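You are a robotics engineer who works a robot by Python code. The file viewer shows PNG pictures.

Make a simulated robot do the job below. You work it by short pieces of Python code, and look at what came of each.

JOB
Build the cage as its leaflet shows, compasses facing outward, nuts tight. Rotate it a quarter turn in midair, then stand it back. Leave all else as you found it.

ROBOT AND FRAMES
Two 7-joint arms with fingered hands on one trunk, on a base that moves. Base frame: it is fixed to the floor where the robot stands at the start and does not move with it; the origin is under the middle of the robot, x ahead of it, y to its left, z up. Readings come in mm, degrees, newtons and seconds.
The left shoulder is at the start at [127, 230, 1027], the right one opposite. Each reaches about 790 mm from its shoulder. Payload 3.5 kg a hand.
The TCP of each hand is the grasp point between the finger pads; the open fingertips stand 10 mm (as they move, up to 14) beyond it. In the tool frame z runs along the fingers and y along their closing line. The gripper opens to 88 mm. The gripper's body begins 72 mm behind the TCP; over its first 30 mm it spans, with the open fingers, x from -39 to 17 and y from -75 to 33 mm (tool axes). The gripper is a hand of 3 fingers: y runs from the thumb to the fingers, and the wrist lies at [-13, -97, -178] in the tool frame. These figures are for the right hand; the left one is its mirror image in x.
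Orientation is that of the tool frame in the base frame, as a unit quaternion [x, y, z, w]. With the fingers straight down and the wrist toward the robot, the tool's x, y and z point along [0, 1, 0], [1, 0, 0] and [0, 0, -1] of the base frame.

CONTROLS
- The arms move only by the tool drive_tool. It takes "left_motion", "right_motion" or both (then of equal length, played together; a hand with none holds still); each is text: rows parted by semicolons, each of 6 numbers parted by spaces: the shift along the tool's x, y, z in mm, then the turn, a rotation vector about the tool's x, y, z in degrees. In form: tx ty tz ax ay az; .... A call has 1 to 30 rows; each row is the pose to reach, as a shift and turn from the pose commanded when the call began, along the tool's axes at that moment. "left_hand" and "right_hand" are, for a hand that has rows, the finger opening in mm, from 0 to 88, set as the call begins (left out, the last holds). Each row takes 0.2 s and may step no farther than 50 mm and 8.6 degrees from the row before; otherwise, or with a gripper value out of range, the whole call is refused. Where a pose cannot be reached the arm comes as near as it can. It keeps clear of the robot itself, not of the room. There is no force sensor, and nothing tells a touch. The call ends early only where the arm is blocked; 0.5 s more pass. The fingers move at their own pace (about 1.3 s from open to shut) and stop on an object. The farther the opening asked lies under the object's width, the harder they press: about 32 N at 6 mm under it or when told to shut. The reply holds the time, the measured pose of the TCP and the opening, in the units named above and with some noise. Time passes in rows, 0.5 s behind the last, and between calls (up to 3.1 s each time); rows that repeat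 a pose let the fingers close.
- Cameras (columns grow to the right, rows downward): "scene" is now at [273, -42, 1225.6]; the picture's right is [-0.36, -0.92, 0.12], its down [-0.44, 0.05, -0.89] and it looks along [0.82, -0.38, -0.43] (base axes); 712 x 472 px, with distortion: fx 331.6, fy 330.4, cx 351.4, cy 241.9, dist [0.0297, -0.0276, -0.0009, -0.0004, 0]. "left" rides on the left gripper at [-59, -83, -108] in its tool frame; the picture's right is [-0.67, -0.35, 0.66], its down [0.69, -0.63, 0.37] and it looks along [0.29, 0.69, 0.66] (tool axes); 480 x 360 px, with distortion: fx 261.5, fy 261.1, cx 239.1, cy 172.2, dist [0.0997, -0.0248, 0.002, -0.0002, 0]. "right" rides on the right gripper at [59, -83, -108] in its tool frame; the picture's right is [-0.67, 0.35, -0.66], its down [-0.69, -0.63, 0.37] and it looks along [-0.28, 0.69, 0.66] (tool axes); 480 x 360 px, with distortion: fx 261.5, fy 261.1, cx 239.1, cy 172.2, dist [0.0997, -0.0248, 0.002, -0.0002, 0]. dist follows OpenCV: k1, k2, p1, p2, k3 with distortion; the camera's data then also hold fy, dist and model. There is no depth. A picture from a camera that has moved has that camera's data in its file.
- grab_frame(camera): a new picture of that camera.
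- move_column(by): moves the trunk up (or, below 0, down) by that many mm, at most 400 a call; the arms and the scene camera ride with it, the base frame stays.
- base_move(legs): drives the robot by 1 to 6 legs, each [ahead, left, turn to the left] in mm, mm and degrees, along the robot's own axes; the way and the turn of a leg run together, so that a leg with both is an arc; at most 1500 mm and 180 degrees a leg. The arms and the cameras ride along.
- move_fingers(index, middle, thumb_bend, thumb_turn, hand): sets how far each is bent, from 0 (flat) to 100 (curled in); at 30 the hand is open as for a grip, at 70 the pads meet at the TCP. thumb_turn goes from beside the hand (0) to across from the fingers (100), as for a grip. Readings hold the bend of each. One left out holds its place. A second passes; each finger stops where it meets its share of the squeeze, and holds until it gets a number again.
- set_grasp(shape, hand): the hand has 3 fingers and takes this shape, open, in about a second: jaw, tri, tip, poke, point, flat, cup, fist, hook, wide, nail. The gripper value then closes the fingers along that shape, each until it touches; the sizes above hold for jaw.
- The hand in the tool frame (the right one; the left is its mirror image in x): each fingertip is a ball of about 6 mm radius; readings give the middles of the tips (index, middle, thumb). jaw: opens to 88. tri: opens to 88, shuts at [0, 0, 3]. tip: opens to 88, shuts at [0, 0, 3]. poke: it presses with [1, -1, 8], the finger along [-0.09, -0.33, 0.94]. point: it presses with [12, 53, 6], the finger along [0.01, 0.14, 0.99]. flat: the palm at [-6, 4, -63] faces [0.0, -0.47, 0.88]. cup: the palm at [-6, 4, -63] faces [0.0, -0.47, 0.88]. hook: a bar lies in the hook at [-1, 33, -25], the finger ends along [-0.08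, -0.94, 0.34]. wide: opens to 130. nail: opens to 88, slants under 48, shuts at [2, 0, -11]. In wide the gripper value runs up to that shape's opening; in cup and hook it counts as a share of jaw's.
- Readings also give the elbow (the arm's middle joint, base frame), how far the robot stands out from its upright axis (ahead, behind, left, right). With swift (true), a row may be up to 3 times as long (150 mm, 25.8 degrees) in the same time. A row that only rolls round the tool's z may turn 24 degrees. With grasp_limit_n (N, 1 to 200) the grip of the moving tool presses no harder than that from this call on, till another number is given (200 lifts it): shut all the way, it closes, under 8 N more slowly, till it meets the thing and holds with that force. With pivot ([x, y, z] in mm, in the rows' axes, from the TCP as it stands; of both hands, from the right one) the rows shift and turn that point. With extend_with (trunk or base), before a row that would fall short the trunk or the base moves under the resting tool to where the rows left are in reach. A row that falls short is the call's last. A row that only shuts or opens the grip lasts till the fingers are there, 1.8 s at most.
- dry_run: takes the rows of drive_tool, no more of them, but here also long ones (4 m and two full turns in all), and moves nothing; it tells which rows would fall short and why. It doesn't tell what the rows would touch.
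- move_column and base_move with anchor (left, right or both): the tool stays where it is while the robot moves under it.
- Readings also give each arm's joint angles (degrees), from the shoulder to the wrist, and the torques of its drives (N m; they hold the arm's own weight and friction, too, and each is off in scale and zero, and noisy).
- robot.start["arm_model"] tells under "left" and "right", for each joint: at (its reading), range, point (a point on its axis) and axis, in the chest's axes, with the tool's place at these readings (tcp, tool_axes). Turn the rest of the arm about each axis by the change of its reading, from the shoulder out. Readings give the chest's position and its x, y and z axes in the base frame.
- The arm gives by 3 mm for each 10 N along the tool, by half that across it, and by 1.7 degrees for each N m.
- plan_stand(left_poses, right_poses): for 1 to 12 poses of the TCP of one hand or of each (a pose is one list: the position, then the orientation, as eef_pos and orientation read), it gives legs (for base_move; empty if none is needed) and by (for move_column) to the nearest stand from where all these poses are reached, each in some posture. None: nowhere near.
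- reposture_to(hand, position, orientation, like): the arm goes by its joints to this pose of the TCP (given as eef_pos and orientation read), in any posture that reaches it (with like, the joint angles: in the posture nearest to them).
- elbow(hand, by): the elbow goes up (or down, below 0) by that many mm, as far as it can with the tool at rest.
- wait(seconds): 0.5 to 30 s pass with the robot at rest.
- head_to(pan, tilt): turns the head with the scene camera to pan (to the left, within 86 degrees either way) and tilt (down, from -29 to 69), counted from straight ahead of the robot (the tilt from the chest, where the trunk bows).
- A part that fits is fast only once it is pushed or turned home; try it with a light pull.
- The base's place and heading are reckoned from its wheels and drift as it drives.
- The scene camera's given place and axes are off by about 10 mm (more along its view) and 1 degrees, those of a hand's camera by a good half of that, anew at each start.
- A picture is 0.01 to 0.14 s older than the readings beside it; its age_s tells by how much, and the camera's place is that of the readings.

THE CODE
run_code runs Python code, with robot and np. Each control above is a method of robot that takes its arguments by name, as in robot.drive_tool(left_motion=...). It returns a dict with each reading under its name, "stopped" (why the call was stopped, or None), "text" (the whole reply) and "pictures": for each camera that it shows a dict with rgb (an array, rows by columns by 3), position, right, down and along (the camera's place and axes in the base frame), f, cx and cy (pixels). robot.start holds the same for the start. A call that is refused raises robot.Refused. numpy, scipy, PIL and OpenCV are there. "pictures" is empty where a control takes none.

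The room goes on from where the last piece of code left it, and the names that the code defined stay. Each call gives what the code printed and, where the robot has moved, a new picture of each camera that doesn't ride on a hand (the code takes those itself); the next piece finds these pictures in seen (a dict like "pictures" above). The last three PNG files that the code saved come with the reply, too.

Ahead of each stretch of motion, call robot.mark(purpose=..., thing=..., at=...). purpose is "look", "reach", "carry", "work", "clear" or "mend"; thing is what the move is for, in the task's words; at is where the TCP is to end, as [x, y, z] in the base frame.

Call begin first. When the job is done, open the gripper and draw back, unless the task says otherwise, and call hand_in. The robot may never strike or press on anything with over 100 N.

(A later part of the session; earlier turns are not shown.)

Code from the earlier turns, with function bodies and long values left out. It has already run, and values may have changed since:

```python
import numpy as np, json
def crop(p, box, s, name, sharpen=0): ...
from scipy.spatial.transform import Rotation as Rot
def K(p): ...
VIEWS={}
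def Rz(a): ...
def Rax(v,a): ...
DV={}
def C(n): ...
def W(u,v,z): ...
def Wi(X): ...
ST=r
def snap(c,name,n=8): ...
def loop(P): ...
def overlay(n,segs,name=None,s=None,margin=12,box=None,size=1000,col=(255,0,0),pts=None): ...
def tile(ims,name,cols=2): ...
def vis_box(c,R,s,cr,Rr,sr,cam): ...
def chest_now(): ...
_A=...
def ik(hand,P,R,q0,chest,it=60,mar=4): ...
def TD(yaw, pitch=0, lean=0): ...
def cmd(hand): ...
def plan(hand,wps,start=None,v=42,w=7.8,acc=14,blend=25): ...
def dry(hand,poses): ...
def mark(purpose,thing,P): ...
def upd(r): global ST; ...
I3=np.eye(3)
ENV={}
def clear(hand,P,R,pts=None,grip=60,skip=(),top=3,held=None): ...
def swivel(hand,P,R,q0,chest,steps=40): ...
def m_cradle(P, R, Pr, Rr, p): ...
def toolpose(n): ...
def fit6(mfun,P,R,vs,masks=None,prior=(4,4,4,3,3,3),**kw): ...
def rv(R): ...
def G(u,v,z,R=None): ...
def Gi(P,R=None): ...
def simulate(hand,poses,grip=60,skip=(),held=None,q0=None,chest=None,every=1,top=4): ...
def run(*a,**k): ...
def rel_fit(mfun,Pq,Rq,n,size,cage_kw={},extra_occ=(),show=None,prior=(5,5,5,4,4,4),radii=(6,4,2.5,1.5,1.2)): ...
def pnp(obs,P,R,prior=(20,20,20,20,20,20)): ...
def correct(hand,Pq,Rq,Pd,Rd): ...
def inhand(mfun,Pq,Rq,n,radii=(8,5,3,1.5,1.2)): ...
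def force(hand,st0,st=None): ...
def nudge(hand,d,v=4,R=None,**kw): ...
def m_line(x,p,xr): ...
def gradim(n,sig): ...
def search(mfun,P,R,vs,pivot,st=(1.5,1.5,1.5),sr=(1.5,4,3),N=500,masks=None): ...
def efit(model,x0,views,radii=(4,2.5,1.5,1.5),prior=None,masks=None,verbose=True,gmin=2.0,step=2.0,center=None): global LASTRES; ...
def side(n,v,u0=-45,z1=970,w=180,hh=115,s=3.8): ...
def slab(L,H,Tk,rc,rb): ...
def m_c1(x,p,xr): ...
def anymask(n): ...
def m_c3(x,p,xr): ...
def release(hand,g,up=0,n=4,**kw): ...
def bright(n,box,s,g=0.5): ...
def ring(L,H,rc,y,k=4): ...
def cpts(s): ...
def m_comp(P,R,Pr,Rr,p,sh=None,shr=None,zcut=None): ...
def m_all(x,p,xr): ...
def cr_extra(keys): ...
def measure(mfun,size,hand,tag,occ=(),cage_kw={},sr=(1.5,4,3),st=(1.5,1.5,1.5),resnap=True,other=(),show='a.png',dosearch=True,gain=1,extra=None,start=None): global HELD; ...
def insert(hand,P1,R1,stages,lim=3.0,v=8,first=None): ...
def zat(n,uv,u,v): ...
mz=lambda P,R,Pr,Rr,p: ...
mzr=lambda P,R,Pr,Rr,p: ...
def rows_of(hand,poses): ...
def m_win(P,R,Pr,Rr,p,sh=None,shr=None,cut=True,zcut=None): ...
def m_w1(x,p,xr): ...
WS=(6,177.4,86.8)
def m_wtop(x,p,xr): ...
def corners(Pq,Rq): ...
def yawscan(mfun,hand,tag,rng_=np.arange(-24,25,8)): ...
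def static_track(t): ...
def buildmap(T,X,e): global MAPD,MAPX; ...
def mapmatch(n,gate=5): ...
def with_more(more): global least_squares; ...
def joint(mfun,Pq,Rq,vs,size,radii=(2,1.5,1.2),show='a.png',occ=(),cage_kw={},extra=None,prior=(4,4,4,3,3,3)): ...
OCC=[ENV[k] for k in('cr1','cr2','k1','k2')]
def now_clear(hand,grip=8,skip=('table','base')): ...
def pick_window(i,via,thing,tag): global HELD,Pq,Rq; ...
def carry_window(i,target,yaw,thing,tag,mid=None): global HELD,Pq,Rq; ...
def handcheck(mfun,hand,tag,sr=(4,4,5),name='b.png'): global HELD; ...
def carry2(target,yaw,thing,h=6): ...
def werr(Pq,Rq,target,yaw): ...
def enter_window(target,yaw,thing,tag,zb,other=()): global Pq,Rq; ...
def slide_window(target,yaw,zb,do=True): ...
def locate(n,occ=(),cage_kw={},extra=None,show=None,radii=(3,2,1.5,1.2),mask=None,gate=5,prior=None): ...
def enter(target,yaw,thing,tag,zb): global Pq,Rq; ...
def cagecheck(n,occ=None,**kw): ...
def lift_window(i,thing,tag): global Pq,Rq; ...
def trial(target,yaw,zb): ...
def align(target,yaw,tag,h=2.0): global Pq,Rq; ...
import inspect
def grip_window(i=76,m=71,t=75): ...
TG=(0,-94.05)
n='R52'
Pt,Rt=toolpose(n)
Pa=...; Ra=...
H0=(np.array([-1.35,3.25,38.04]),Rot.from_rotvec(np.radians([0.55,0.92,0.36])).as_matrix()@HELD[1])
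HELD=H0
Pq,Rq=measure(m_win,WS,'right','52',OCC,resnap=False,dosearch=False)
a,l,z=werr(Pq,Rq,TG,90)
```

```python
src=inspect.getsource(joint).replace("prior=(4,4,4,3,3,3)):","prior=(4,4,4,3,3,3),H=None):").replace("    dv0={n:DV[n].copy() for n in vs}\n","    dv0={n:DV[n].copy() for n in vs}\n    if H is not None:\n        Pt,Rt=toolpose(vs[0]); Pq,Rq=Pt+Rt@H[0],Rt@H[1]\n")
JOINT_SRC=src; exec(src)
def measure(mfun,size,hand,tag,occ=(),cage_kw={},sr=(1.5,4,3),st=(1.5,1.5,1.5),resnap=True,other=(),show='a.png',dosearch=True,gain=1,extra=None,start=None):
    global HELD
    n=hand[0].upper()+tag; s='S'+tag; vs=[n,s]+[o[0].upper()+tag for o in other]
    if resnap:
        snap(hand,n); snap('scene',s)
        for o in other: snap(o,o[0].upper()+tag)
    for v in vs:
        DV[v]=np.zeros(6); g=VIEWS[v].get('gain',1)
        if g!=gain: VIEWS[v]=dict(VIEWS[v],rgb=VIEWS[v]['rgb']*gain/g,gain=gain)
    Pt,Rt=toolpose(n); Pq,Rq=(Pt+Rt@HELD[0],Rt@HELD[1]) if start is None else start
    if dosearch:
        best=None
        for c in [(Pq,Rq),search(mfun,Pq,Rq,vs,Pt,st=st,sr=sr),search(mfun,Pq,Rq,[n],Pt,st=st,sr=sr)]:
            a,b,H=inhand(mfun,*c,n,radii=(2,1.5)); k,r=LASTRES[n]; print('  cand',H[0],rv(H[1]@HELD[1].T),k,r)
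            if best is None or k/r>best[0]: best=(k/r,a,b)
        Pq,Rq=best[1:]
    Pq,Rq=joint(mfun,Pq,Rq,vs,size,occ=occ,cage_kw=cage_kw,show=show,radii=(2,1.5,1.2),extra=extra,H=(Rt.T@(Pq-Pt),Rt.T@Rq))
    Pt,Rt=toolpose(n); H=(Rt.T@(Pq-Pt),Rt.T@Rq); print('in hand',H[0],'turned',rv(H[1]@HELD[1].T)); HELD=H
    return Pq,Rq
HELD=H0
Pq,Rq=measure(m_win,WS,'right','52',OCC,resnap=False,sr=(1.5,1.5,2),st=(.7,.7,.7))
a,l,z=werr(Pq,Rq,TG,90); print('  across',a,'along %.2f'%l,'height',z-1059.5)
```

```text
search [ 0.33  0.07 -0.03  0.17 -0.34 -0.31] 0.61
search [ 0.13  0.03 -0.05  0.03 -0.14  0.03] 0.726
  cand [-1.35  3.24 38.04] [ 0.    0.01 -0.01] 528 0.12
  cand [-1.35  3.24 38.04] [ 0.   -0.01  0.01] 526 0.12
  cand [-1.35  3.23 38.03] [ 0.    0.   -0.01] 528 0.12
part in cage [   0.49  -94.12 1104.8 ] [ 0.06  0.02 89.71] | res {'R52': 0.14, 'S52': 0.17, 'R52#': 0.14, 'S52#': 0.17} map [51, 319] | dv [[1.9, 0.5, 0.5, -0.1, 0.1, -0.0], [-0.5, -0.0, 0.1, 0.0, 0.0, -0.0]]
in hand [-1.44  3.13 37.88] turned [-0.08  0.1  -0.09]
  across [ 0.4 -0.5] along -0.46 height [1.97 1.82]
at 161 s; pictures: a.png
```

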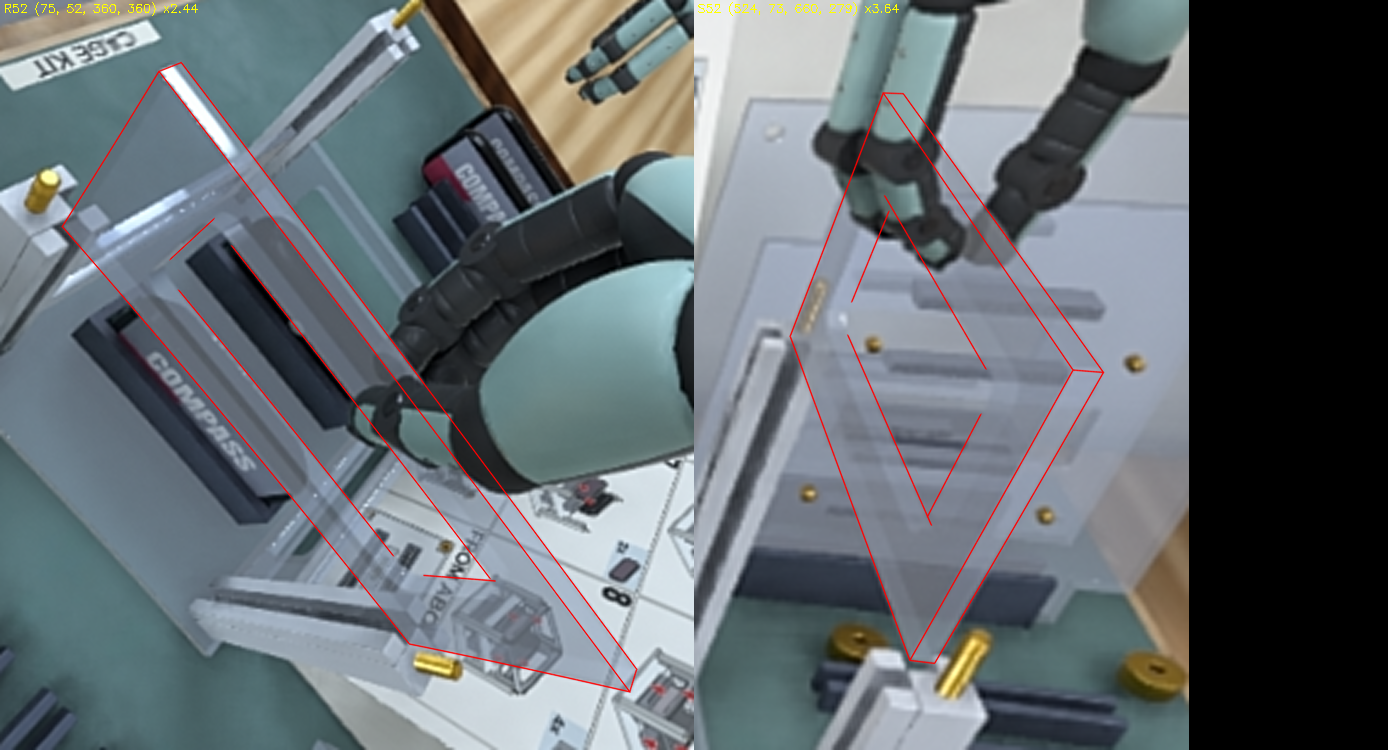

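```python
ok=enter(TG,90,'window 4','53',877.1); print(ok)
if ok:
    slide_window(TG,90,877.1)
    Pq,Rq=measure(m_win,WS,'right','54',OCC,sr=(2,2,1.5),st=(.7,.7,1),show='b.png'); print(Gi(Pq))
```

```text
t=162.0 right at [  -1.33  -92.34 1135.3 ] meas-cmd [ 0.05 -0.42 -0.49] [ 0.03 -0.08 -0.02] grip 0.0 q [ 107.   47.  -53.   62.  160. -125.   -7.] elbow [-193. -309. 1192.]
search [ 0.17  0.35 -1.2   0.62 -0.3  -0.26] 0.615
search [ 0.19 -0.09 -0.03 -0.16  0.32  0.2 ] 0.761
  cand [-1.38  3.33 38.1 ] [ 0.03 -0.17  0.26] 531 0.15
  cand [-1.39  3.33 38.12] [ 0.05 -0.19  0.28] 528 0.17
  cand [-1.38  3.31 38.08] [ 0.03 -0.17  0.26] 529 0.15
part in cage [  -0.01  -94.59 1097.45] [-0.04 -0.09 90.27] | res {'R53_in': 0.18, 'S53_in': 0.17, 'R53_in#': 0.16, 'S53_in#': 0.17} map [48, 330] | dv [[2.1, 1.4, 2.0, -0.0, 0.1, -0.1], [-0.5, -0.1, 0.1, -0.0, 0.0, -0.0]]
in hand [-1.47  3.18 37.89] turned [-0.09 -0.03  0.13]
  across [-0.94 -0.09] along -0.05 height [-5.58 -5.32]
True
sim 11 rows, ik err 0.0 q [  83.   46.  -49.   77.  137. -106.  -19.] elbow [-193. -337. 1078.] [(16, 'mid0', 'k1', 10), (22, 'mid1', 'k1', 8), (38, 'mid1', 'cr1', 10), (45, 'neck', 'postBR', 10)]
halfway give [-0.59  0.18 -1.34] [(61, 'idx0', 'postFR'), (70, 'mid0', 'postBR'), (73, 'idx0', 'studFR')]
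t=165.2 right at [ -2.11 -90.43 959.3 ] meas-cmd [-0.8   0.91  1.96] [ 0.17 -0.17  0.26] grip 0.0 q [  83.   47.  -49.   78.  137. -106.  -19.] elbow [-193. -340. 1082.]
[(16, 'mid0', 'k1'), (40, 'mid1', 'cr1'), (46, 'neck', 'postBR')] [[6.1, 6.3, 0.1], [-6.6, 5.5, 1.6], [3.1, -7.3, 2.5]]
search [0.46 0.14 0.14 0.01 0.72 0.04] 0.642
search [ 0.41  0.63 -0.83 -0.06 -1.08 -1.27] 0.677
  cand [-1.68  4.84 39.98] [0.26 0.46 0.27] 454 0.14
  cand [-1.7   4.85 40.  ] [0.27 0.47 0.27] 453 0.14
  cand [-3.69  2.77 37.76] [-0.18  0.19  0.46] 484 0.12
part in cage [  1.52 -93.99 920.81] [ 0.35  0.1  89.9 ] | res {'R54': 0.13, 'S54': 0.2, 'R54#': 0.32, 'S54#': 0.17} map [2, 317] | dv [[0.7, 1.7, 0.5, -0.0, -0.0, -0.0], [-0.4, -0.1, 0.1, -0.0, 0.0, -0.0]]
in hand [-3.8   2.57 37.51] turned [-0.29  0.3   0.32]
[  1.52 -93.99 920.81]
at 165 s; pictures: scene, a.png, b.png
```

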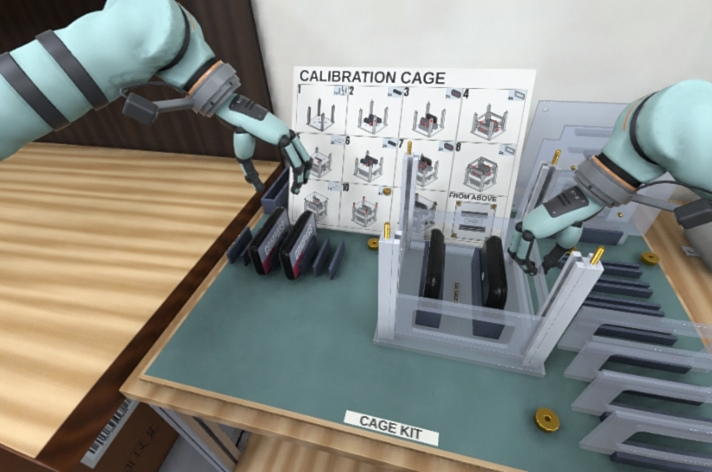

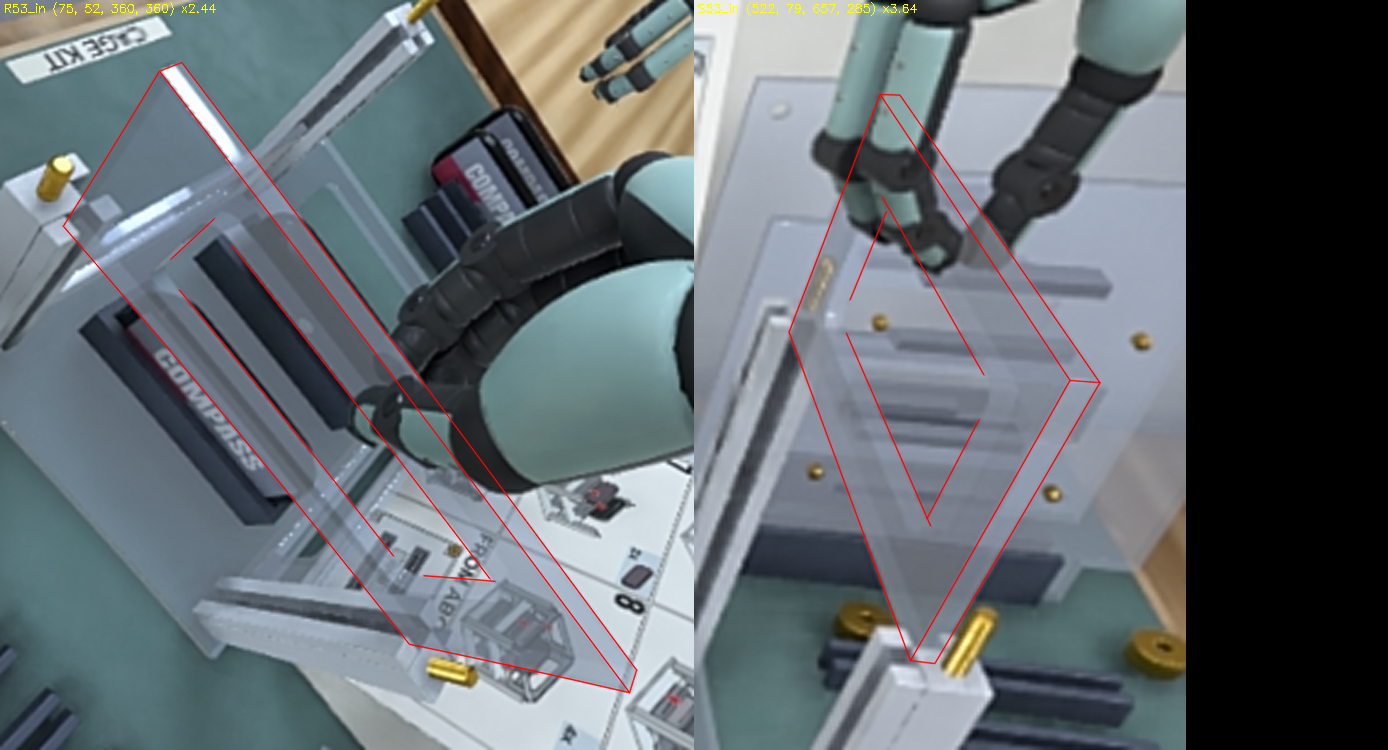

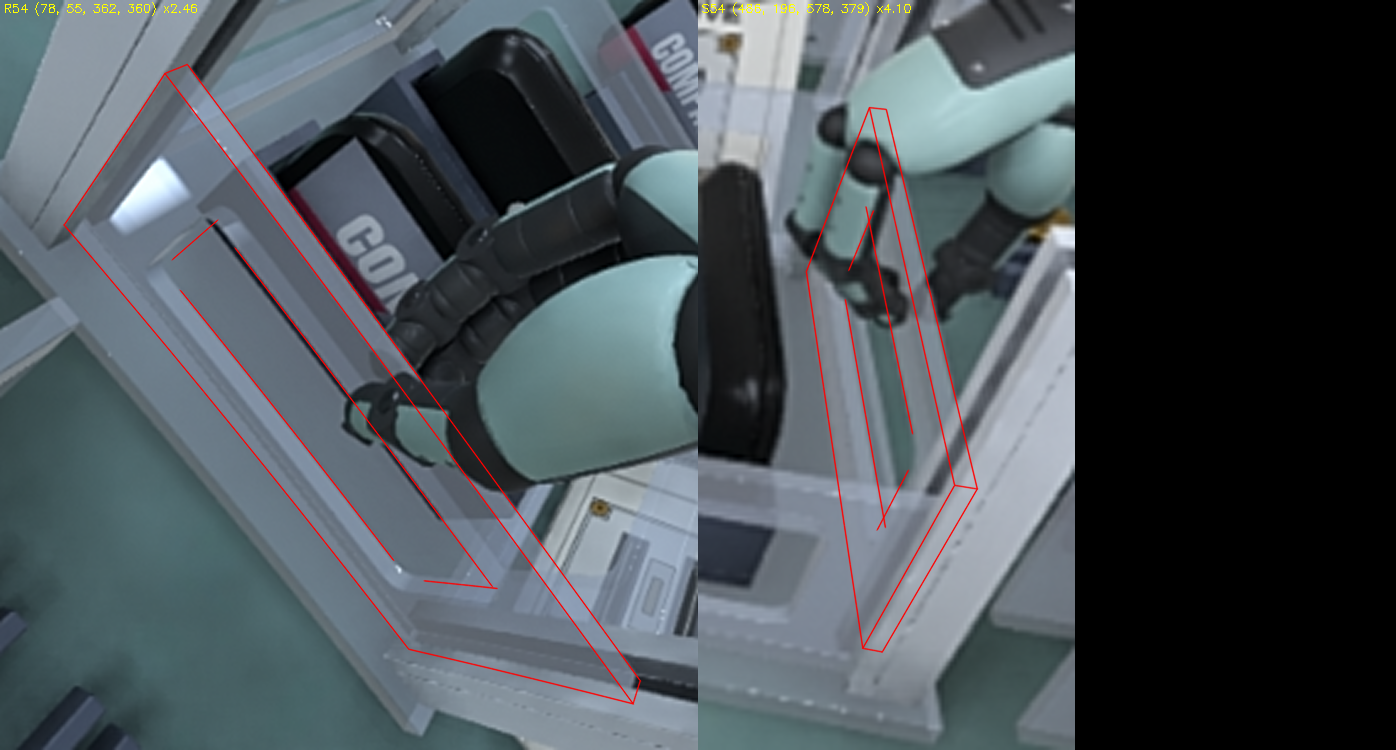

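```python
ENV['wR']=(*G(0,-94.05,920.5,Rz(90)),np.array([6,177.4,86.8]))
print([n for n in VIEWS])
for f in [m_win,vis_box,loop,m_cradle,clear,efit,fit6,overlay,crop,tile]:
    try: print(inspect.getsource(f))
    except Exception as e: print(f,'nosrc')
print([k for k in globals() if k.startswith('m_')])
```

```text
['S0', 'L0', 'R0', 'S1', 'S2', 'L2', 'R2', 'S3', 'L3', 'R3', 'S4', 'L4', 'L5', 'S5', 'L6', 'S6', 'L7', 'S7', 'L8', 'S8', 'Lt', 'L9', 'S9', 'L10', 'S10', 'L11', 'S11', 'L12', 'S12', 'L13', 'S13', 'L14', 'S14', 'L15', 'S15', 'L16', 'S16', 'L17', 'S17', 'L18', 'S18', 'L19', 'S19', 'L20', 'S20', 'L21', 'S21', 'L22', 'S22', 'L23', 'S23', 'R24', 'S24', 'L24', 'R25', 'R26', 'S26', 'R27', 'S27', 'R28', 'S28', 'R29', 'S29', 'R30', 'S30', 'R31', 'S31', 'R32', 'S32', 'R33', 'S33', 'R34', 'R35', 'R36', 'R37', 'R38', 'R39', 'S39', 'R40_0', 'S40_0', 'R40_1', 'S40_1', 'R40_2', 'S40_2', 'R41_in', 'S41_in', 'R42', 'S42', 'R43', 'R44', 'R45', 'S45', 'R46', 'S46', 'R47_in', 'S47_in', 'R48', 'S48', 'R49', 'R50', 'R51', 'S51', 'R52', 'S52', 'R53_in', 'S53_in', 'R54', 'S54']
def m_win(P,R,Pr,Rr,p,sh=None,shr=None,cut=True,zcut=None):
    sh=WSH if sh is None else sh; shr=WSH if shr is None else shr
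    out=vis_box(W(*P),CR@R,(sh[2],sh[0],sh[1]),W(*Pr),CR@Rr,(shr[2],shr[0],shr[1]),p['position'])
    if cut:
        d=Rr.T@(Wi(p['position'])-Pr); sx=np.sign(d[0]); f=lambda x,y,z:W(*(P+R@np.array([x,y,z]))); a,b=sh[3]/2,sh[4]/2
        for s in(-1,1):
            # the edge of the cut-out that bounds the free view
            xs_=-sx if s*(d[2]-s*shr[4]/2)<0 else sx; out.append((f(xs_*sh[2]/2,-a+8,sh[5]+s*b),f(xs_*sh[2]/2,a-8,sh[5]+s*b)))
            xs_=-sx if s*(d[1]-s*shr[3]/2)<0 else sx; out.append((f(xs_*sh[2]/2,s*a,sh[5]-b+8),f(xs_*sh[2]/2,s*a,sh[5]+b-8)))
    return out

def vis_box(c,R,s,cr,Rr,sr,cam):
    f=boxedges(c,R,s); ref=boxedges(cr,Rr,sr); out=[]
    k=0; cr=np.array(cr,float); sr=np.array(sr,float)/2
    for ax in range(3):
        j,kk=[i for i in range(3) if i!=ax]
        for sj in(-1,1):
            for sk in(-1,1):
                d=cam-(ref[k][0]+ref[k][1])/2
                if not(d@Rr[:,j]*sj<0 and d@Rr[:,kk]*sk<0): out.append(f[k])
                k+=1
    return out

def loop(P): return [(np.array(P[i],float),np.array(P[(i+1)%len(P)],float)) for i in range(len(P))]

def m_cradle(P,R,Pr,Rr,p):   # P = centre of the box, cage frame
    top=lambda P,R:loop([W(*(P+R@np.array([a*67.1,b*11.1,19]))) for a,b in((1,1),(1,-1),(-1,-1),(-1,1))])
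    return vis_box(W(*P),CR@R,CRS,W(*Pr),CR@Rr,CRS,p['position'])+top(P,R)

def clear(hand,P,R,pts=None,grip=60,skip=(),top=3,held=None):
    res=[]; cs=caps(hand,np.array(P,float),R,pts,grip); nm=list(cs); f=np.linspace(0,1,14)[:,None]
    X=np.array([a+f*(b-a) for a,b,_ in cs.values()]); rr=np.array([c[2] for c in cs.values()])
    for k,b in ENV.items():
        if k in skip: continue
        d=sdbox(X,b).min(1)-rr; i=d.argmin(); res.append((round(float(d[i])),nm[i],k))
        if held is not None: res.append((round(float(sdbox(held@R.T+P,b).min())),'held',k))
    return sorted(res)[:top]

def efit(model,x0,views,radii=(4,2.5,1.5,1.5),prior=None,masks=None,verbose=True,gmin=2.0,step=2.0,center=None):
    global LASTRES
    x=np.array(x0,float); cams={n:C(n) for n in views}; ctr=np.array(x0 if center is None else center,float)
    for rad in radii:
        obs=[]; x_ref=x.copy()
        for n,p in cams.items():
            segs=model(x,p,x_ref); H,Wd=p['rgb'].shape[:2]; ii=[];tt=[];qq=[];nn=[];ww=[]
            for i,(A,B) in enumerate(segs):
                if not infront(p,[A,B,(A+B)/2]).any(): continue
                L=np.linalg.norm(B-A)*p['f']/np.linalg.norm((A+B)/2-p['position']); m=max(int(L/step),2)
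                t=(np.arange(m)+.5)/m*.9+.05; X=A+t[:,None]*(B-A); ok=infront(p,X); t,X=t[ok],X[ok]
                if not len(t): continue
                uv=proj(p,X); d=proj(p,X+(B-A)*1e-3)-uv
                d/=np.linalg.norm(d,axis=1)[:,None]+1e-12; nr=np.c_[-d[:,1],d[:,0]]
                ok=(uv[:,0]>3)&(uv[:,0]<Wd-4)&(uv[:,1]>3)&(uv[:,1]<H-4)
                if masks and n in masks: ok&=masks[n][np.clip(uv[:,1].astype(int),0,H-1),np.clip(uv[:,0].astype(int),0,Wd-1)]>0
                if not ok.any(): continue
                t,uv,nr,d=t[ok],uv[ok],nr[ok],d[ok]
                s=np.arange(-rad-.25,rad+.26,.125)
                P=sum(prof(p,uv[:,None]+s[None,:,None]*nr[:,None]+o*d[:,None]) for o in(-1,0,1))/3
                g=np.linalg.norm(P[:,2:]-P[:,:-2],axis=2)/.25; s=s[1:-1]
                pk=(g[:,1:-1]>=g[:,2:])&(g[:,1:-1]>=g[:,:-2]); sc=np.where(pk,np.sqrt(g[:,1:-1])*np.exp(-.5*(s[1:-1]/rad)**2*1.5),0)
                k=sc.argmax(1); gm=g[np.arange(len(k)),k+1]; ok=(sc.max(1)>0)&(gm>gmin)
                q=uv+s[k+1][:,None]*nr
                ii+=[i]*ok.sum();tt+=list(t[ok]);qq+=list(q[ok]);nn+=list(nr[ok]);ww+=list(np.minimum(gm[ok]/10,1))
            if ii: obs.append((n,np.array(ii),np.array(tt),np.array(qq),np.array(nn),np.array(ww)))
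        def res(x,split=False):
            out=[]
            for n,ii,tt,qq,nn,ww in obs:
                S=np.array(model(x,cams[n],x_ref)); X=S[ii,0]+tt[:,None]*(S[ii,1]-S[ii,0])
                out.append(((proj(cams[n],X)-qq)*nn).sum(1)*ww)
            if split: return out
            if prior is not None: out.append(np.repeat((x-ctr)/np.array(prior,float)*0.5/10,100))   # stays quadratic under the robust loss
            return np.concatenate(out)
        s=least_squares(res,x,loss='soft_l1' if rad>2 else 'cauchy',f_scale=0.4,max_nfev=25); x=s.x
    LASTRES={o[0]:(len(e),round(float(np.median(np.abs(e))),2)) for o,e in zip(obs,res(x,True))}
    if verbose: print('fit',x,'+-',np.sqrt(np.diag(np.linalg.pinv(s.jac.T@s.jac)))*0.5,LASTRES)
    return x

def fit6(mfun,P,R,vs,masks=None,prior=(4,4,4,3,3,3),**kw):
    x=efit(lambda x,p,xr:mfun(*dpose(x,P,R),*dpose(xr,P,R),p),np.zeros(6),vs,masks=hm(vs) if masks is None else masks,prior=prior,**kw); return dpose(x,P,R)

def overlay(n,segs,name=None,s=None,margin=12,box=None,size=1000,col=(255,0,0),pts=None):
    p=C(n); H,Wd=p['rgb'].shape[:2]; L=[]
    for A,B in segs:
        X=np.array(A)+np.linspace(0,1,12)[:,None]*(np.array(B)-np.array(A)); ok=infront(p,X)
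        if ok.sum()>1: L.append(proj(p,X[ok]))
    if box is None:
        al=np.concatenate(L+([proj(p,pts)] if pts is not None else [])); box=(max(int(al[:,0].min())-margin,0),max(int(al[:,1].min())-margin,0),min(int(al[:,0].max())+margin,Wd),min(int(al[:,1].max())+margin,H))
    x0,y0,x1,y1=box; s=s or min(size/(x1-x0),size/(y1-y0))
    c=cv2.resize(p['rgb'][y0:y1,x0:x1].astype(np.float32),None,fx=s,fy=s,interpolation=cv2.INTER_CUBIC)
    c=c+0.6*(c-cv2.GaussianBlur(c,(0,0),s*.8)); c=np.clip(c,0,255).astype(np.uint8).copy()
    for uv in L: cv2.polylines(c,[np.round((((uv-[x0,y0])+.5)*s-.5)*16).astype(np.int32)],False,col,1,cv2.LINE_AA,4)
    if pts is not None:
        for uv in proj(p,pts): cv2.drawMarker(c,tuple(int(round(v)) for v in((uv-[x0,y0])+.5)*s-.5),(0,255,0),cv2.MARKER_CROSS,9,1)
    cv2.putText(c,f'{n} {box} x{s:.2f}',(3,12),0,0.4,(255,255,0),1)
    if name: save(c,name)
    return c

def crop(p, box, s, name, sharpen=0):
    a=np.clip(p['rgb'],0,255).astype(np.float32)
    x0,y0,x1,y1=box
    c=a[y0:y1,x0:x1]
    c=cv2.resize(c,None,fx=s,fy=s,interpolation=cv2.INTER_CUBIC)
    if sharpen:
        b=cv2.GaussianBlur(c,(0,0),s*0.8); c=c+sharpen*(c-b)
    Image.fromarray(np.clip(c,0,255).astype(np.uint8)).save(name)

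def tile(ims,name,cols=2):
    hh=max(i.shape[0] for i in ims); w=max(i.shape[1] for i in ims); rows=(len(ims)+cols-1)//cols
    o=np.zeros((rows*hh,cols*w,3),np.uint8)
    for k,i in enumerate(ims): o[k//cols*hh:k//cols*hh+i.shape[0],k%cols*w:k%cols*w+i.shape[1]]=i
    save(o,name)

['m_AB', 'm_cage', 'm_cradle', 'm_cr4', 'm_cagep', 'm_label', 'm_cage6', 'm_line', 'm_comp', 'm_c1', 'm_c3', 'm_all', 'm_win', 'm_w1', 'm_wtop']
at 165 s; pictures: none, as the robot has not moved
```

```python
def prism(poly,t,P,R,Pr,Rr,cam,hole=False,trim=0,polyr=None,only_sil=False,tr=None):
    """poly: CCW 2D points in the part's x-y plane; thickness t along z. visible edges"""
    poly=np.array(poly,float); polyr=poly if polyr is None else np.array(polyr,float); d=Rr.T@(cam-Pr); sz=np.sign(d[2]); out=[]; n=len(poly)
    f=lambda q,z:W(*(P+R@np.array([q[0],q[1],z]))); vis=[]
    for i in range(n):
        a,b=polyr[i],polyr[(i+1)%n]; e=(b-a)/np.linalg.norm(b-a); nr=np.array([e[1],-e[0]])*(-1 if hole else 1); vis.append((d[:2]-(a+b)/2)@nr>0)
    for i in range(n):
        a,b=poly[i],poly[(i+1)%n]; e=(b-a)/np.linalg.norm(b-a); a=a+trim*e; b=b-trim*e
        if not(vis[i] and only_sil): out.append((f(a,sz*t/2),f(b,sz*t/2)))
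        if vis[i]: out.append((f(a,-sz*t/2),f(b,-sz*t/2)))
    return out
def dpoly(h,nn):
    k=h-nn; return [(h,-k),(h,k),(k,k),(k,h),(-k,h),(-k,k),(-h,k),(-h,-k),(-k,-k),(-k,-h),(k,-h),(k,-k)]
DSH=np.array([105,23,6,50,13.])
def m_deck(P,R,Pr,Rr,p,sh=None):   # x along the slot, z to the pins
    sh=DSH if sh is None else sh; cam=Wi(p['position']); sl=lambda s:[(s[3],-s[4]),(s[3],s[4]),(-s[3],s[4]),(-s[3],-s[4])]
    return prism(dpoly(sh[0],sh[1]),sh[2],P,R,Pr,Rr,cam,polyr=dpoly(DSH[0],DSH[1]))+prism(sl(sh),sh[2],P,R,Pr,Rr,cam,hole=True,trim=5,polyr=sl(DSH))
RDK=np.array([[0,-1,0],[0,0,1],[-1,0,0]],float).T   # columns: x=-v, y=up, z=-u
print(np.linalg.det(RDK))
Pd0=np.array([191,-203.5,973.5])
def dpins(P,R,h=3): return np.array([W(*(P+R@np.array([a*50,b*40,h]))) for a in(1,-1) for b in(1,-1)])
tile([overlay(n,m_deck(Pd0,RDK,Pd0,RDK,C(n)),size=750,margin=25,pts=dpins(Pd0,RDK,10)) for n in['S53_in','R50','R44','R38']],'a.png',2)
```

```text
1.0
at 165 s; pictures: a.png
```

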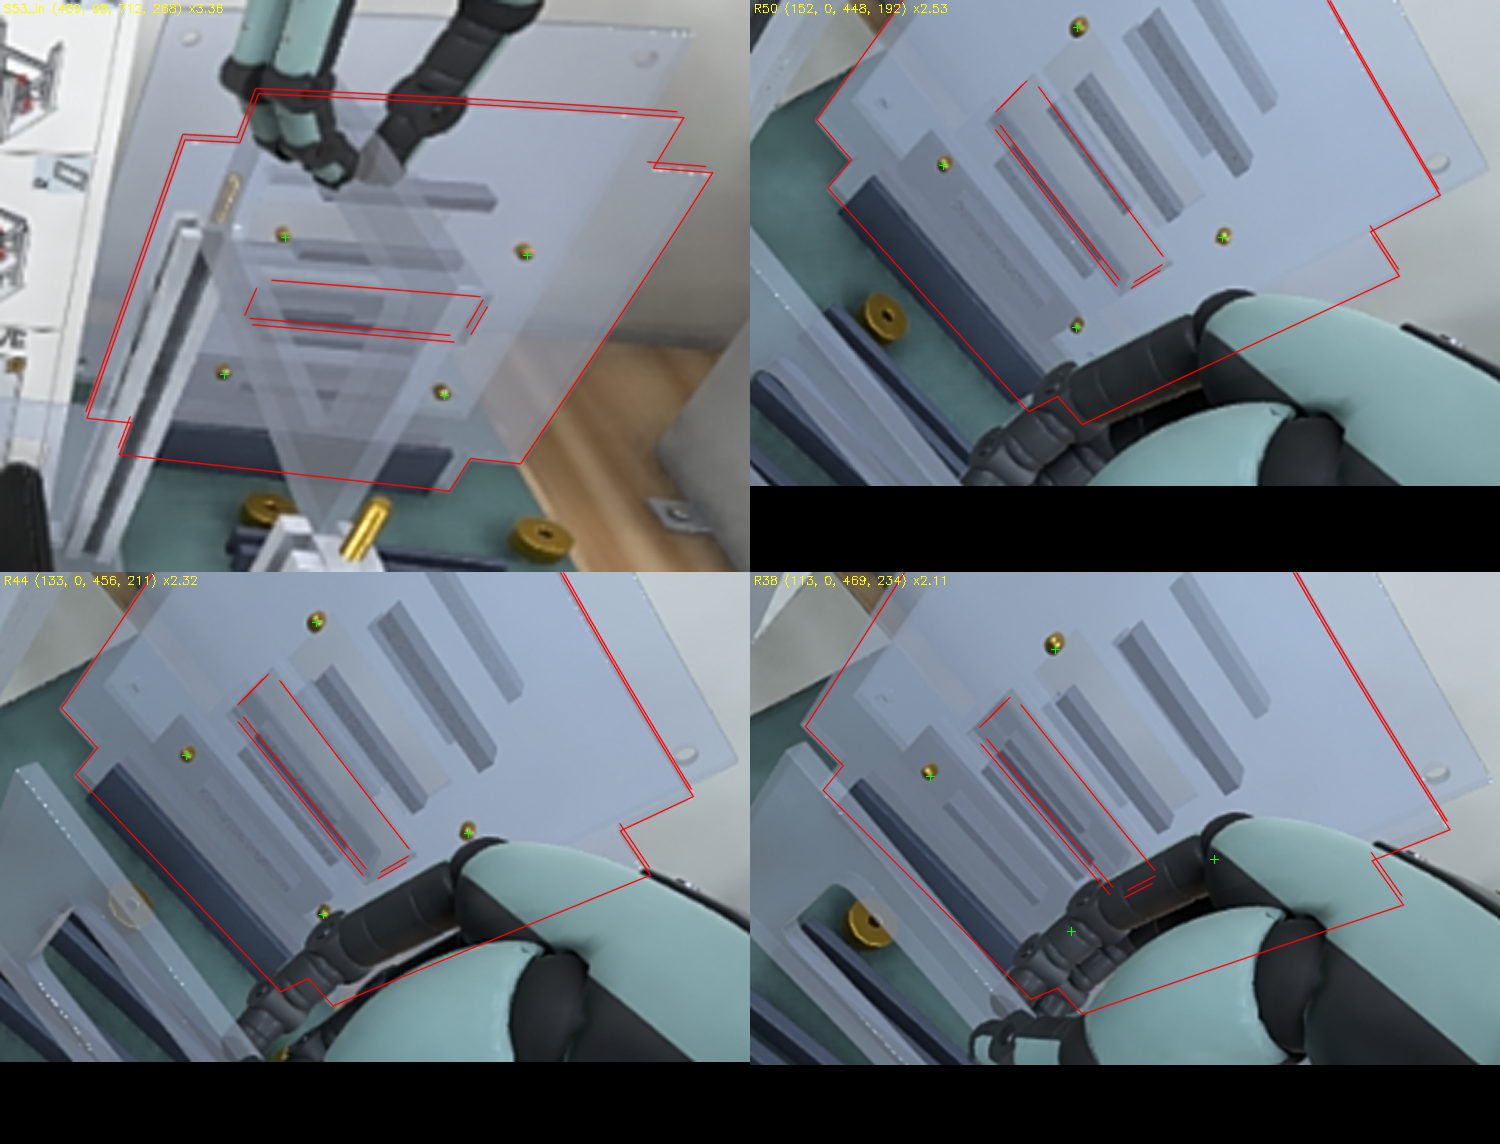

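```python
RH=np.array([[0,0,1],[0,-1,0],[1,0,0]],float).T   # tool x up, y=-v, z=+u
print(np.linalg.det(RH),ST['left_fingertips'],ST['left_grip'] if 'left_grip' in ST else [k for k in ST if 'left' in k])
def deckpts(H,h=105,nn=23,rib=12):
    pl=np.array(dpoly(h,nn) if nn else [(h,-h),(h,h),(-h,h),(-h,-h)],float); pts=[]
    for a,b in zip(pl,np.roll(pl,-1,0)):
        for f in np.linspace(0,1,max(int(np.linalg.norm(b-a)/12),2),endpoint=False):
            for z in(-3,3): pts.append([*(a+f*(b-a)),z])
    pts+=[[x,y,-3-rib] for x in np.linspace(-50,50,6) for y in(-46,46)]+[[x,y,-3] for x in np.linspace(-80,80,9) for y in np.linspace(-80,80,9)]
    return np.array(pts)@H[1].T+H[0]
P0,R0=cmd('right'); print(P0,rv(R0@TD(90).T))
for pit in(0,10):
    Rg=Rax([0,1,0],pit)@RH; gD=Pd0+[0,-77.5,0]-Rg@[0,0,4]
    wps=[(P0+[0,0,30],R0,20),([10,-130,1075],TD(70)),([90,-250,1075],Rot.from_rotvec(Rot.from_matrix(Rg@TD(0).T).as_rotvec()*.5).as_matrix()@TD(0)),(gD-Rg@[0,0,55],Rg)]
    p=plan('right',wps,blend=40); q=simulate('right',p,40,skip=('table','base','wR'),top=6)
    p2=plan('right',[(gD,Rg,15)],start=p[-1]); q=simulate('right',p2,70,skip=('deck',),q0=q,top=6)
    H=(Rg.T@(Pd0-gD),Rg.T@RDK); Pf,Rf=G(0,0,1105,I3); Rt=Rf@H[1].T; Pt=Pf-Rt@H[0]
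    p3=plan('right',[(gD+[0,0,45],Rg,15),(gD+[-20,0,220],Rg),(Pt+[0,0,50],Rt),(Pt,Rt)],start=p2[-1],blend=40); q=simulate('right',p3[4:],55,skip=('deck',),q0=q,held=deckpts(H),top=6)
    p4=plan('right',[(Pt-[0,0,1105-967],Rt)],start=p3[-1]); q=simulate('right',p4,55,skip=('deck',),q0=q,top=6)
    print(dry('right',p+p2), Pt, rv(Rt@TD(0).T))
```

```text
1.0 [[-5.5, 23.5, 3.5], [9.1, 23.8, 3.1], [-0.1, -24.7, 2.4]] ['left_eef_pos', 'left_orientation', 'left_gripper_width', 'left_shape', 'left_bend', 'left_fingertips', 'left_joint angles', 'left_joint torques', 'left_elbow', 'trunk travel left (down, up)']
[ -1.3  -91.35 957.34] [-6.85 -0.1   9.9 ]
sim 30 rows, ik err 0.0 q [ 41.  17.  -8.  91. -32. -73. 170.] elbow [-299. -271.  857.] [(-42, 'fore', 'win1', 27), (-40, 'fore', 'win3', 28), (-40, 'fore', 'win4', 29), (-39, 'fore', 'win2', 29), (-1, 'wrist', 'win4', 26), (8, 'mid1', 'k1', 0)]
sim 5 rows, ik err 0.0 q [ 50.  12.  -2.  75. -41. -63. 170.] elbow [-262. -240.  883.] [(-49, 'elb', 'table', 0), (-49, 'elb', 'win1', 2), (-42, 'fore', 'win2', 2), (-42, 'fore', 'win4', 4), (-41, 'fore', 'win3', 0), (-38, 'fore', 'win1', 0)]
sim 22 rows, ik err 0.0 q [  94.   -2.    7.   67.   48. -142.   74.] elbow [-186. -102. 1073.] [(-50, 'elb', 'win1', 0), (-45, 'elb', 'win2', 0), (-37, 'upper', 'win1', 4), (-24, 'fore', 'win3', 0), (-13, 'upper', 'table', 0), (-10, 'elb', 'win3', 1)]
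sim 6 rows, ik err 0.0 q [  74.   -2.   -5.   77.   42. -127.   70.] elbow [-208. -132.  971.] [(-30, 'fore', 'postFR', 5), (-27, 'elb', 'postFR', 2), (-26, 'upper', 'win1', 5), (-20, 'elb', 'studFR', 2), (-16, 'fore', 'studFR', 3), (3, 'elb', 'win2', 5)]
dry right 30 every row is in reach
True [  77.86    2.52 1110.23] [0.   0.   0.13]
sim 30 rows, ik err 0.0 q [ 46.  26. -15.  94.  -9. -90. 169.] elbow [-277. -307.  887.] [(-45, 'elb', 'win1', 27), (-39, 'fore', 'win2', 29), (-29, 'fore', 'win3', 29), (-8, 'fore', 'win4', 29), (8, 'mid1', 'k1', 0), (42, 'mid1', 'cr1', 0)]
sim 5 rows, ik err 0.0 q [ 54.  23. -14.  77. -15. -80. 170.] elbow [-246. -285.  910.] [(-50, 'elb', 'win1', 0), (-41, 'fore', 'win2', 2), (-39, 'fore', 'win3', 3), (-32, 'fore', 'win4', 4), (-24, 'upper', 'table', 0), (46, 'wrist', 'postFR', 0)]
sim 22 rows, ik err 0.0 q [  97.    5.  -10.   62.   61. -144.   81.] elbow [-176. -125. 1096.] [(-48, 'elb', 'win1', 0), (-34, 'elb', 'win2', 0), (-27, 'upper', 'win1', 2), (-9, 'elb', 'win3', 0), (-2, 'held', 'postBR', 6), (-1, 'held', 'studBR', 6)]
sim 6 rows, ik err 0.0 q [  79.    6.  -22.   73.   53. -130.   79.] elbow [-189. -156. 1000.] [(-40, 'fore', 'postFR', 5), (-37, 'elb', 'postFR', 3), (-34, 'elb', 'studFR', 2), (-27, 'fore', 'studFR', 5), (-7, 'upper', 'win1', 5), (8, 'idx1', 'wB', 5)]
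dry right 30 every row is in reach
True [  77.86    3.22 1110.17] [-10.    -0.01   0.13]
at 165 s; pictures: scene
```

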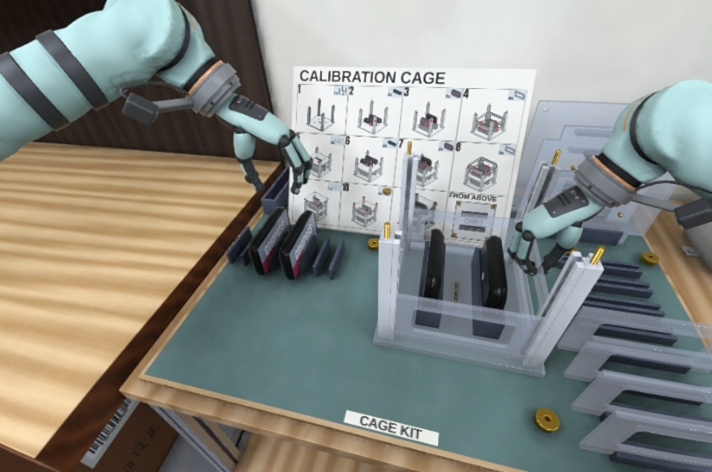

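```python
def postures(hand,P,R,chest=None,grip=60,skip=(),N=14,seed=0,show=True,held=None):
    ch=chest_now() if chest is None else chest; rg=_A[hand][3]; r=np.random.default_rng(seed); fam=[]
    for i in range(N):
        q0=rg.mean(1)+r.uniform(-.7,.7,7)*(rg[:,1]-rg[:,0])/2
        q,e1,e2,pts=ik(hand,P,R,q0,ch,it=50)
        if e1>1 or e2>.5: continue
        if any(min(np.abs(q-a).max() for a,_ in f)<10 for f in fam): continue
        fam.append(swivel(hand,P,R,q,ch))
    if show:
        for f in fam:
            print(' family',len(f))
            for q,pts in f[::max(len(f)//6,1)]+[f[-1]]: print('   ',np.round(q),'elbow',np.round(pts[3]),clear(hand,P,R,pts,grip,skip,top=2,held=held))
    return fam
for pit in(0,15):
    Rg=Rax([0,1,0],pit)@RH; gD=Pd0+[0,-77.5,0]-Rg@[0,0,4]; print('pitch',pit); postures('right',gD,Rg,skip=('deck',))
```

```text
pitch 0
 family 32
    [ 51.   5.   9.  75. 101.  54. -46.] elbow [-265. -206.  878.] [(-51, 'elb', 'win1'), (-42, 'fore', 'win2')]
    [ 54.  -5.  25.  75.  95.  42. -49.] elbow [-266. -157.  884.] [(-50, 'elb', 'win1'), (-41, 'fore', 'win2')]
    [ 60. -14.  41.  75.  88.  29. -49.] elbow [-263. -114.  903.] [(-42, 'fore', 'win3'), (-41, 'fore', 'win4')]
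    [ 55.  31. -28.  75. 117.  81. -35.] elbow [-245. -313.  925.] [(-49, 'elb', 'win1'), (-41, 'fore', 'win2')]
    [ 64.  42. -50.  75. 127.  91. -26.] elbow [-228. -346.  978.] [(-39, 'elb', 'win2'), (-31, 'fore', 'win4')]
    [ 79.  49. -79.  76. 142.  98. -12.] elbow [-206. -353. 1049.] [(-8, 'fore', 'win4'), (9, 'fore', 'win3')]
    [  96.   48. -108.   76.  158.   98.    4.] elbow [-188. -329. 1111.] [(9, 'fore', 'win4'), (36, 'fore', 'win3')]
    [  99.   47. -113.   76.  162.   97.    7.] elbow [-185. -321. 1122.] [(10, 'fore', 'win4'), (40, 'fore', 'win3')]
 family 22
    [  55.   31.  -28.   75.  -17.  -81. -169.] elbow [-245. -313.  925.] [(-49, 'elb', 'win1'), (-41, 'fore', 'win2')]
    [  60.   38.  -42.   75.   -5.  -88. -158.] elbow [-234. -337.  957.] [(-48, 'elb', 'win2'), (-46, 'elb', 'win1')]
    [  67.   44.  -57.   76.    7.  -93. -147.] elbow [-223. -351.  994.] [(-26, 'elb', 'win2'), (-26, 'fore', 'win4')]
    [  75.   48.  -72.   76.   17.  -97. -137.] elbow [-211. -354. 1033.] [(-13, 'fore', 'win4'), (0, 'fore', 'win3')]
    [  85.   49.  -89.   76.   28.  -99. -127.] elbow [-200. -348. 1071.] [(-1, 'fore', 'win4'), (20, 'fore', 'win3')]
    [  95.   48. -106.   76.   37.  -98. -117.] elbow [-189. -331. 1108.] [(8, 'fore', 'win4'), (35, 'fore', 'win3')]
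    [ 104.   44. -123.   76.   46.  -95. -109.] elbow [-180. -303. 1141.] [(13, 'fore', 'win4'), (41, 'wrist', 'wR')]
    [ 112.   37. -140.   75.   55.  -90. -101.] elbow [-174. -264. 1168.] [(17, 'fore', 'win4'), (41, 'wrist', 'wR')]
    [ 112.   37. -140.   75.   55.  -90. -101.] elbow [-174. -264. 1168.] [(17, 'fore', 'win4'), (41, 'wrist', 'wR')]
 family 14
    [ 51.   3.  12.  75. -53. -52. 160.] elbow [-266. -196.  878.] [(-50, 'elb', 'win1'), (-42, 'fore', 'win2')]
    [ 52.  -0.  16.  75. -57. -48. 158.] elbow [-266. -182.  879.] [(-50, 'elb', 'win1'), (-41, 'fore', 'win2')]
    [ 53.  -3.  21.  75. -61. -45. 155.] elbow [-266. -168.  881.] [(-50, 'elb', 'win1'), (-41, 'fore', 'win2')]
    [ 54.  -6.  26.  75. -65. -41. 152.] elbow [-266. -155.  885.] [(-50, 'elb', 'win1'), (-41, 'fore', 'win2')]
    [ 57. -11.  35.  75. -72. -34. 148.] elbow [-265. -129.  895.] [(-50, 'elb', 'win1'), (-42, 'fore', 'win2')]
    [ 61. -16.  45.  75. -80. -27. 145.] elbow [-262. -107.  908.] [(-41, 'fore', 'win3'), (-41, 'fore', 'win4')]
    [ 66. -19.  55.  75. -89. -20. 143.] elbow [-259.  -87.  924.] [(-42, 'fore', 'win4'), (-40, 'fore', 'win3')]
    [ 68. -20.  59.  76. -94. -17. 143.] elbow [-257.  -80.  932.] [(-41, 'fore', 'win4'), (-37, 'fore', 'win3')]
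pitch 15
 family 27
    [ 55.   6.   9.  78. 112.  69. -74.] elbow [-250. -208.  893.] [(-50, 'elb', 'win1'), (-41, 'fore', 'win2')]
    [ 54.  14.  -1.  78. 117.  76. -70.] elbow [-247. -244.  899.] [(-49, 'elb', 'win1'), (-41, 'fore', 'win2')]
    [ 62. -11.  36.  78. 104.  50. -82.] elbow [-252. -124.  911.] [(-45, 'elb', 'win1'), (-40, 'fore', 'win2')]
    [ 67. -16.  47.  78. 101.  42. -84.] elbow [-250.  -97.  928.] [(-33, 'fore', 'win3'), (-26, 'fore', 'win2')]
    [ 73. -20.  59.  79.  99.  34. -87.] elbow [-247.  -75.  949.] [(-20, 'fore', 'postFR'), (-19, 'fore', 'win3')]
    [ 67.  44. -49.  79. 142.  96. -44.] elbow [-221. -352. 1000.] [(-7, 'elb', 'win2'), (-1, 'elb', 'win1')]
    [ 79.  51. -71.  79. 155.  97. -31.] elbow [-209. -361. 1058.] [(28, 'fore', 'win4'), (38, 'elb', 'win2')]
    [ 86.  52. -82.  79. 161.  96. -24.] elbow [-203. -358. 1085.] [(35, 'fore', 'win4'), (51, 'fore', 'win3')]
 family 1
    [ 119.   39. -143.   78. -160.   76.   17.] elbow [-182. -262. 1205.] [(41, 'wrist', 'win4'), (53, 'wrist', 'wR')]
    [ 119.   39. -143.   78. -160.   76.   17.] elbow [-182. -262. 1205.] [(41, 'wrist', 'win4'), (53, 'wrist', 'wR')]
 family 18
    [  65.   42.  -43.   78.   16.  -95. -170.] elbow [-224. -346.  986.] [(-18, 'elb', 'win2'), (-15, 'elb', 'win1')]
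    [  73.   48.  -59.   79.   27.  -97. -159.] elbow [-215. -359. 1027.] [(14, 'elb', 'win2'), (18, 'fore', 'win4')]
    [  82.   52.  -76.   79.   36.  -97. -149.] elbow [-206. -360. 1070.] [(32, 'fore', 'win4'), (44, 'fore', 'win3')]
    [  93.   52.  -94.   79.   44.  -94. -141.] elbow [-198. -350. 1112.] [(41, 'fore', 'win4'), (53, 'wrist', 'wR')]
    [ 103.   50. -112.   79.   51.  -90. -133.] elbow [-191. -329. 1150.] [(41, 'wrist', 'win4'), (53, 'wrist', 'wR')]
    [ 113.   45. -130.   79.   58.  -83. -126.] elbow [-185. -297. 1184.] [(41, 'wrist', 'win4'), (53, 'wrist', 'wR')]
    [ 118.   40. -141.   78.   62.  -77. -121.] elbow [-183. -268. 1202.] [(41, 'wrist', 'win4'), (53, 'wrist', 'wR')]
 family 18
    [ 55.   5.  11.  78. -32. -68. 142.] elbow [-251. -200.  893.] [(-50, 'elb', 'win1'), (-41, 'fore', 'win2')]
    [ 56.  -2.  20.  78. -39. -61. 135.] elbow [-252. -171.  895.] [(-49, 'elb', 'win1'), (-40, 'fore', 'win2')]
    [ 54.  14.  -1.  78. -20. -76. 153.] elbow [-247. -244.  899.] [(-49, 'elb', 'win1'), (-41, 'fore', 'win2')]
    [ 61. -10.  34.  78. -49. -51. 126.] elbow [-252. -130.  908.] [(-49, 'elb', 'win1'), (-40, 'fore', 'win2')]
    [ 55.  24. -14.  78.  -9. -84. 165.] elbow [-241. -284.  916.] [(-51, 'elb', 'win1'), (-44, 'elb', 'win2')]
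    [ 67. -17.  48.  78. -58. -41. 116.] elbow [-250.  -95.  930.] [(-32, 'fore', 'win3'), (-24, 'fore', 'win2')]
    [ 72. -20.  59.  79. -63. -34. 111.] elbow [-247.  -75.  949.] [(-20, 'fore', 'postFR'), (-19, 'fore', 'win3')]
at 165 s; pictures: none, as the robot has not moved
```

```python
RU=np.array([[0,-1,0],[0,0,-1],[1,0,0]],float).T; print(np.linalg.det(RU))
Rg=RU; gD=Pd0+[0,0,59]-Rg@[0,0,2]+Rg@[2,0,0]
P0,R0=cmd('right')
wps=[(P0+[0,0,35],R0,20),([5,-125,1060],R0),(gD-Rg@[0,0,70]+[0,0,15],Rg),(gD-Rg@[0,0,30],Rg)]
p=plan('right',wps,blend=40); q=simulate('right',p[:8],24,skip=('table','base','wR'),top=6); q=simulate('right',p[8:],104,skip=('table','base'),top=6,q0=q)
p2=plan('right',[(gD,Rg,15)],start=p[-1]); q=simulate('right',p2,104,skip=('deck',),q0=q,top=6)
H=(Rg.T@(Pd0-gD),Rg.T@RDK); Rt=TD(90.13); Rf=Rt@H[1]; print(rv(Rf)); Pf,_=G(0,0,1105,I3); Pt=Pf-Rt@H[0]
p3=plan('right',[(gD+[0,0,45],Rg,15),(gD+[-15,0,215],Rg),(Pt+[0,0,70],Rt),(Pt,Rt)],start=p2[-1],blend=40); q=simulate('right',p3[4:],92,skip=('deck',),q0=q,held=deckpts(H),top=6)
p4=plan('right',[(Pt-[0,0,1105-967],Rt)],start=p3[-1]); q=simulate('right',p4,92,skip=('deck',),q0=q,top=6)
print(len(p),len(p2),len(p3),dry('right',p+p2), Pt)
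```

```text
1.0
sim 8 rows, ik err 0.0 q [  96.   49.  -49.   74.  138. -124.  -29.] elbow [-191. -331. 1144.] [(16, 'mid1', 'k1', 0), (45, 'mid1', 'cr1', 0), (46, 'mid1', 'postBR', 7), (50, 'neck', 'postBR', 0), (54, 'neck', 'studBR', 0), (56, 'palm', 'postBR', 1)]
sim 13 rows, ik err 0.0 q [  70.   49.  -35.   91.   61.  -88. -109.] elbow [-221. -370. 1029.] [(18, 'idx1', 'deck', 12), (36, 'mid1', 'postBR', 3), (45, 'elb', 'win1', 12), (45, 'mid0', 'postBR', 6), (49, 'mid0', 'wR', 4), (50, 'mid1', 'deck', 10)]
sim 3 rows, ik err 0.0 q [  73.   46.  -36.   82.   60.  -83. -115.] elbow [-209. -352. 1035.] [(40, 'upper', 'win1', 2), (44, 'elb', 'win1', 0), (48, 'elb', 'win2', 2), (58, 'elb', 'win3', 1), (58, 'thumb1', 'lid', 2), (66, 'neck', 'postBR', 2)]
[  -0.     -0.   -179.87]
sim 23 rows, ik err 0.0 q [  96.   44.  -41.   71.  144. -113.    0.] elbow [-182. -310. 1142.] [(3, 'held', 'studBR', 7), (20, 'held', 'leaflet', 0), (22, 'held', 'postBR', 7), (25, 'held', 'studBL', 22), (25, 'held', 'studFL', 22), (25, 'held', 'studFR', 22)]
sim 6 rows, ik err 0.0 q [  78.   42.  -39.   81.  128. -101.   -9.] elbow [-194. -328. 1049.] [(7, 'thumb1', 'wR', 5), (17, 'mid1', 'k1', 5), (30, 'idx1', 'k2', 5), (31, 'cam', 'postFR', 5), (37, 'cam', 'studFR', 5), (43, 'upper', 'win1', 5)]
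dry right 24 every row is in reach
21 3 27 True [  -1.5   -56.65 1108.23]
at 165 s; pictures: scene
```

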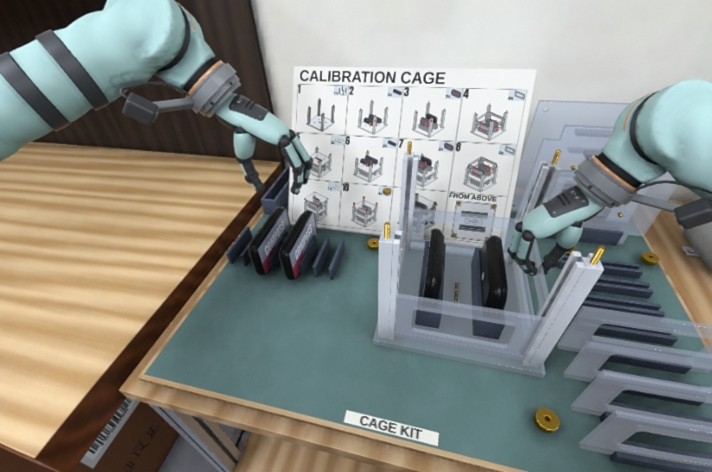

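```python
mark('clear','window 4',cmd('right')[0]+[0,0,100])
release('right',24,up=1.5,n=3); print(ST['right_fingertips'])
P0,R0=cmd('right')
wps=[(P0+[0,0,35],R0,20),([5,-125,1065],R0),(gD-Rg@[0,0,70]+[0,0,12],Rg)]
p=plan('right',wps,blend=40); simulate('right',p,24,skip=('table','base','wR')); assert dry('right',p)
mark('reach','deck',gD); run(right=p); print(now_clear('right'))
upd(robot.set_grasp(shape='wide',hand='right')); print(ST['right_fingertips'],ST['right_gripper_width'],ST['right_bend'])
snap('right','R55'); snap('scene','S55')
tile([overlay(n,m_deck(Pd0,RDK,Pd0,RDK,C(n)),size=800,margin=25,pts=dpins(Pd0,RDK,10)) for n in['R55','S55']],'a.png',2)
```

```text
t=166.2 right at [ -1.02 -89.76 957.8 ] meas-cmd [ 0.28  1.59 -1.04] [ 0.05 -0.05  0.37] grip 22.4 q [  84.   47.  -49.   78.  137. -106.  -19.] elbow [-194. -339. 1079.]
[[6.0, 18.4, 2.4], [-7.5, 13.7, 2.1], [2.1, -16.9, 1.9]]
sim 20 rows, ik err 0.0 q [  68.   53.  -34.  103.   66.  -95. -102.] elbow [-235. -392. 1032.] [(16, 'mid1', 'k1', 0), (42, 'mid0', 'postBR', 10), (42, 'mid1', 'postBR', 9), (47, 'mid1', 'cr1', 0)]
dry right 20 every row is in reach
t=170.8 right at [ 119.72 -205.02 1045.5 ] meas-cmd [0.72 0.48 1.  ] [ 0.    0.   -0.13] grip 24.3 q [  69.   54.  -35.  104.   67.  -96. -100.] elbow [-235. -393. 1039.]
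[(57, 'thumb1', 'deck'), (64, 'elb', 'win1'), (70, 'elb', 'win2')]
[[5.7, 69.0, -11.3], [-8.7, 68.4, -9.7], [0.0, -68.4, -11.4]] 127.5 [14.0, 17.0, 0.0, 100.0]
at 172 s; pictures: scene, a.png
```

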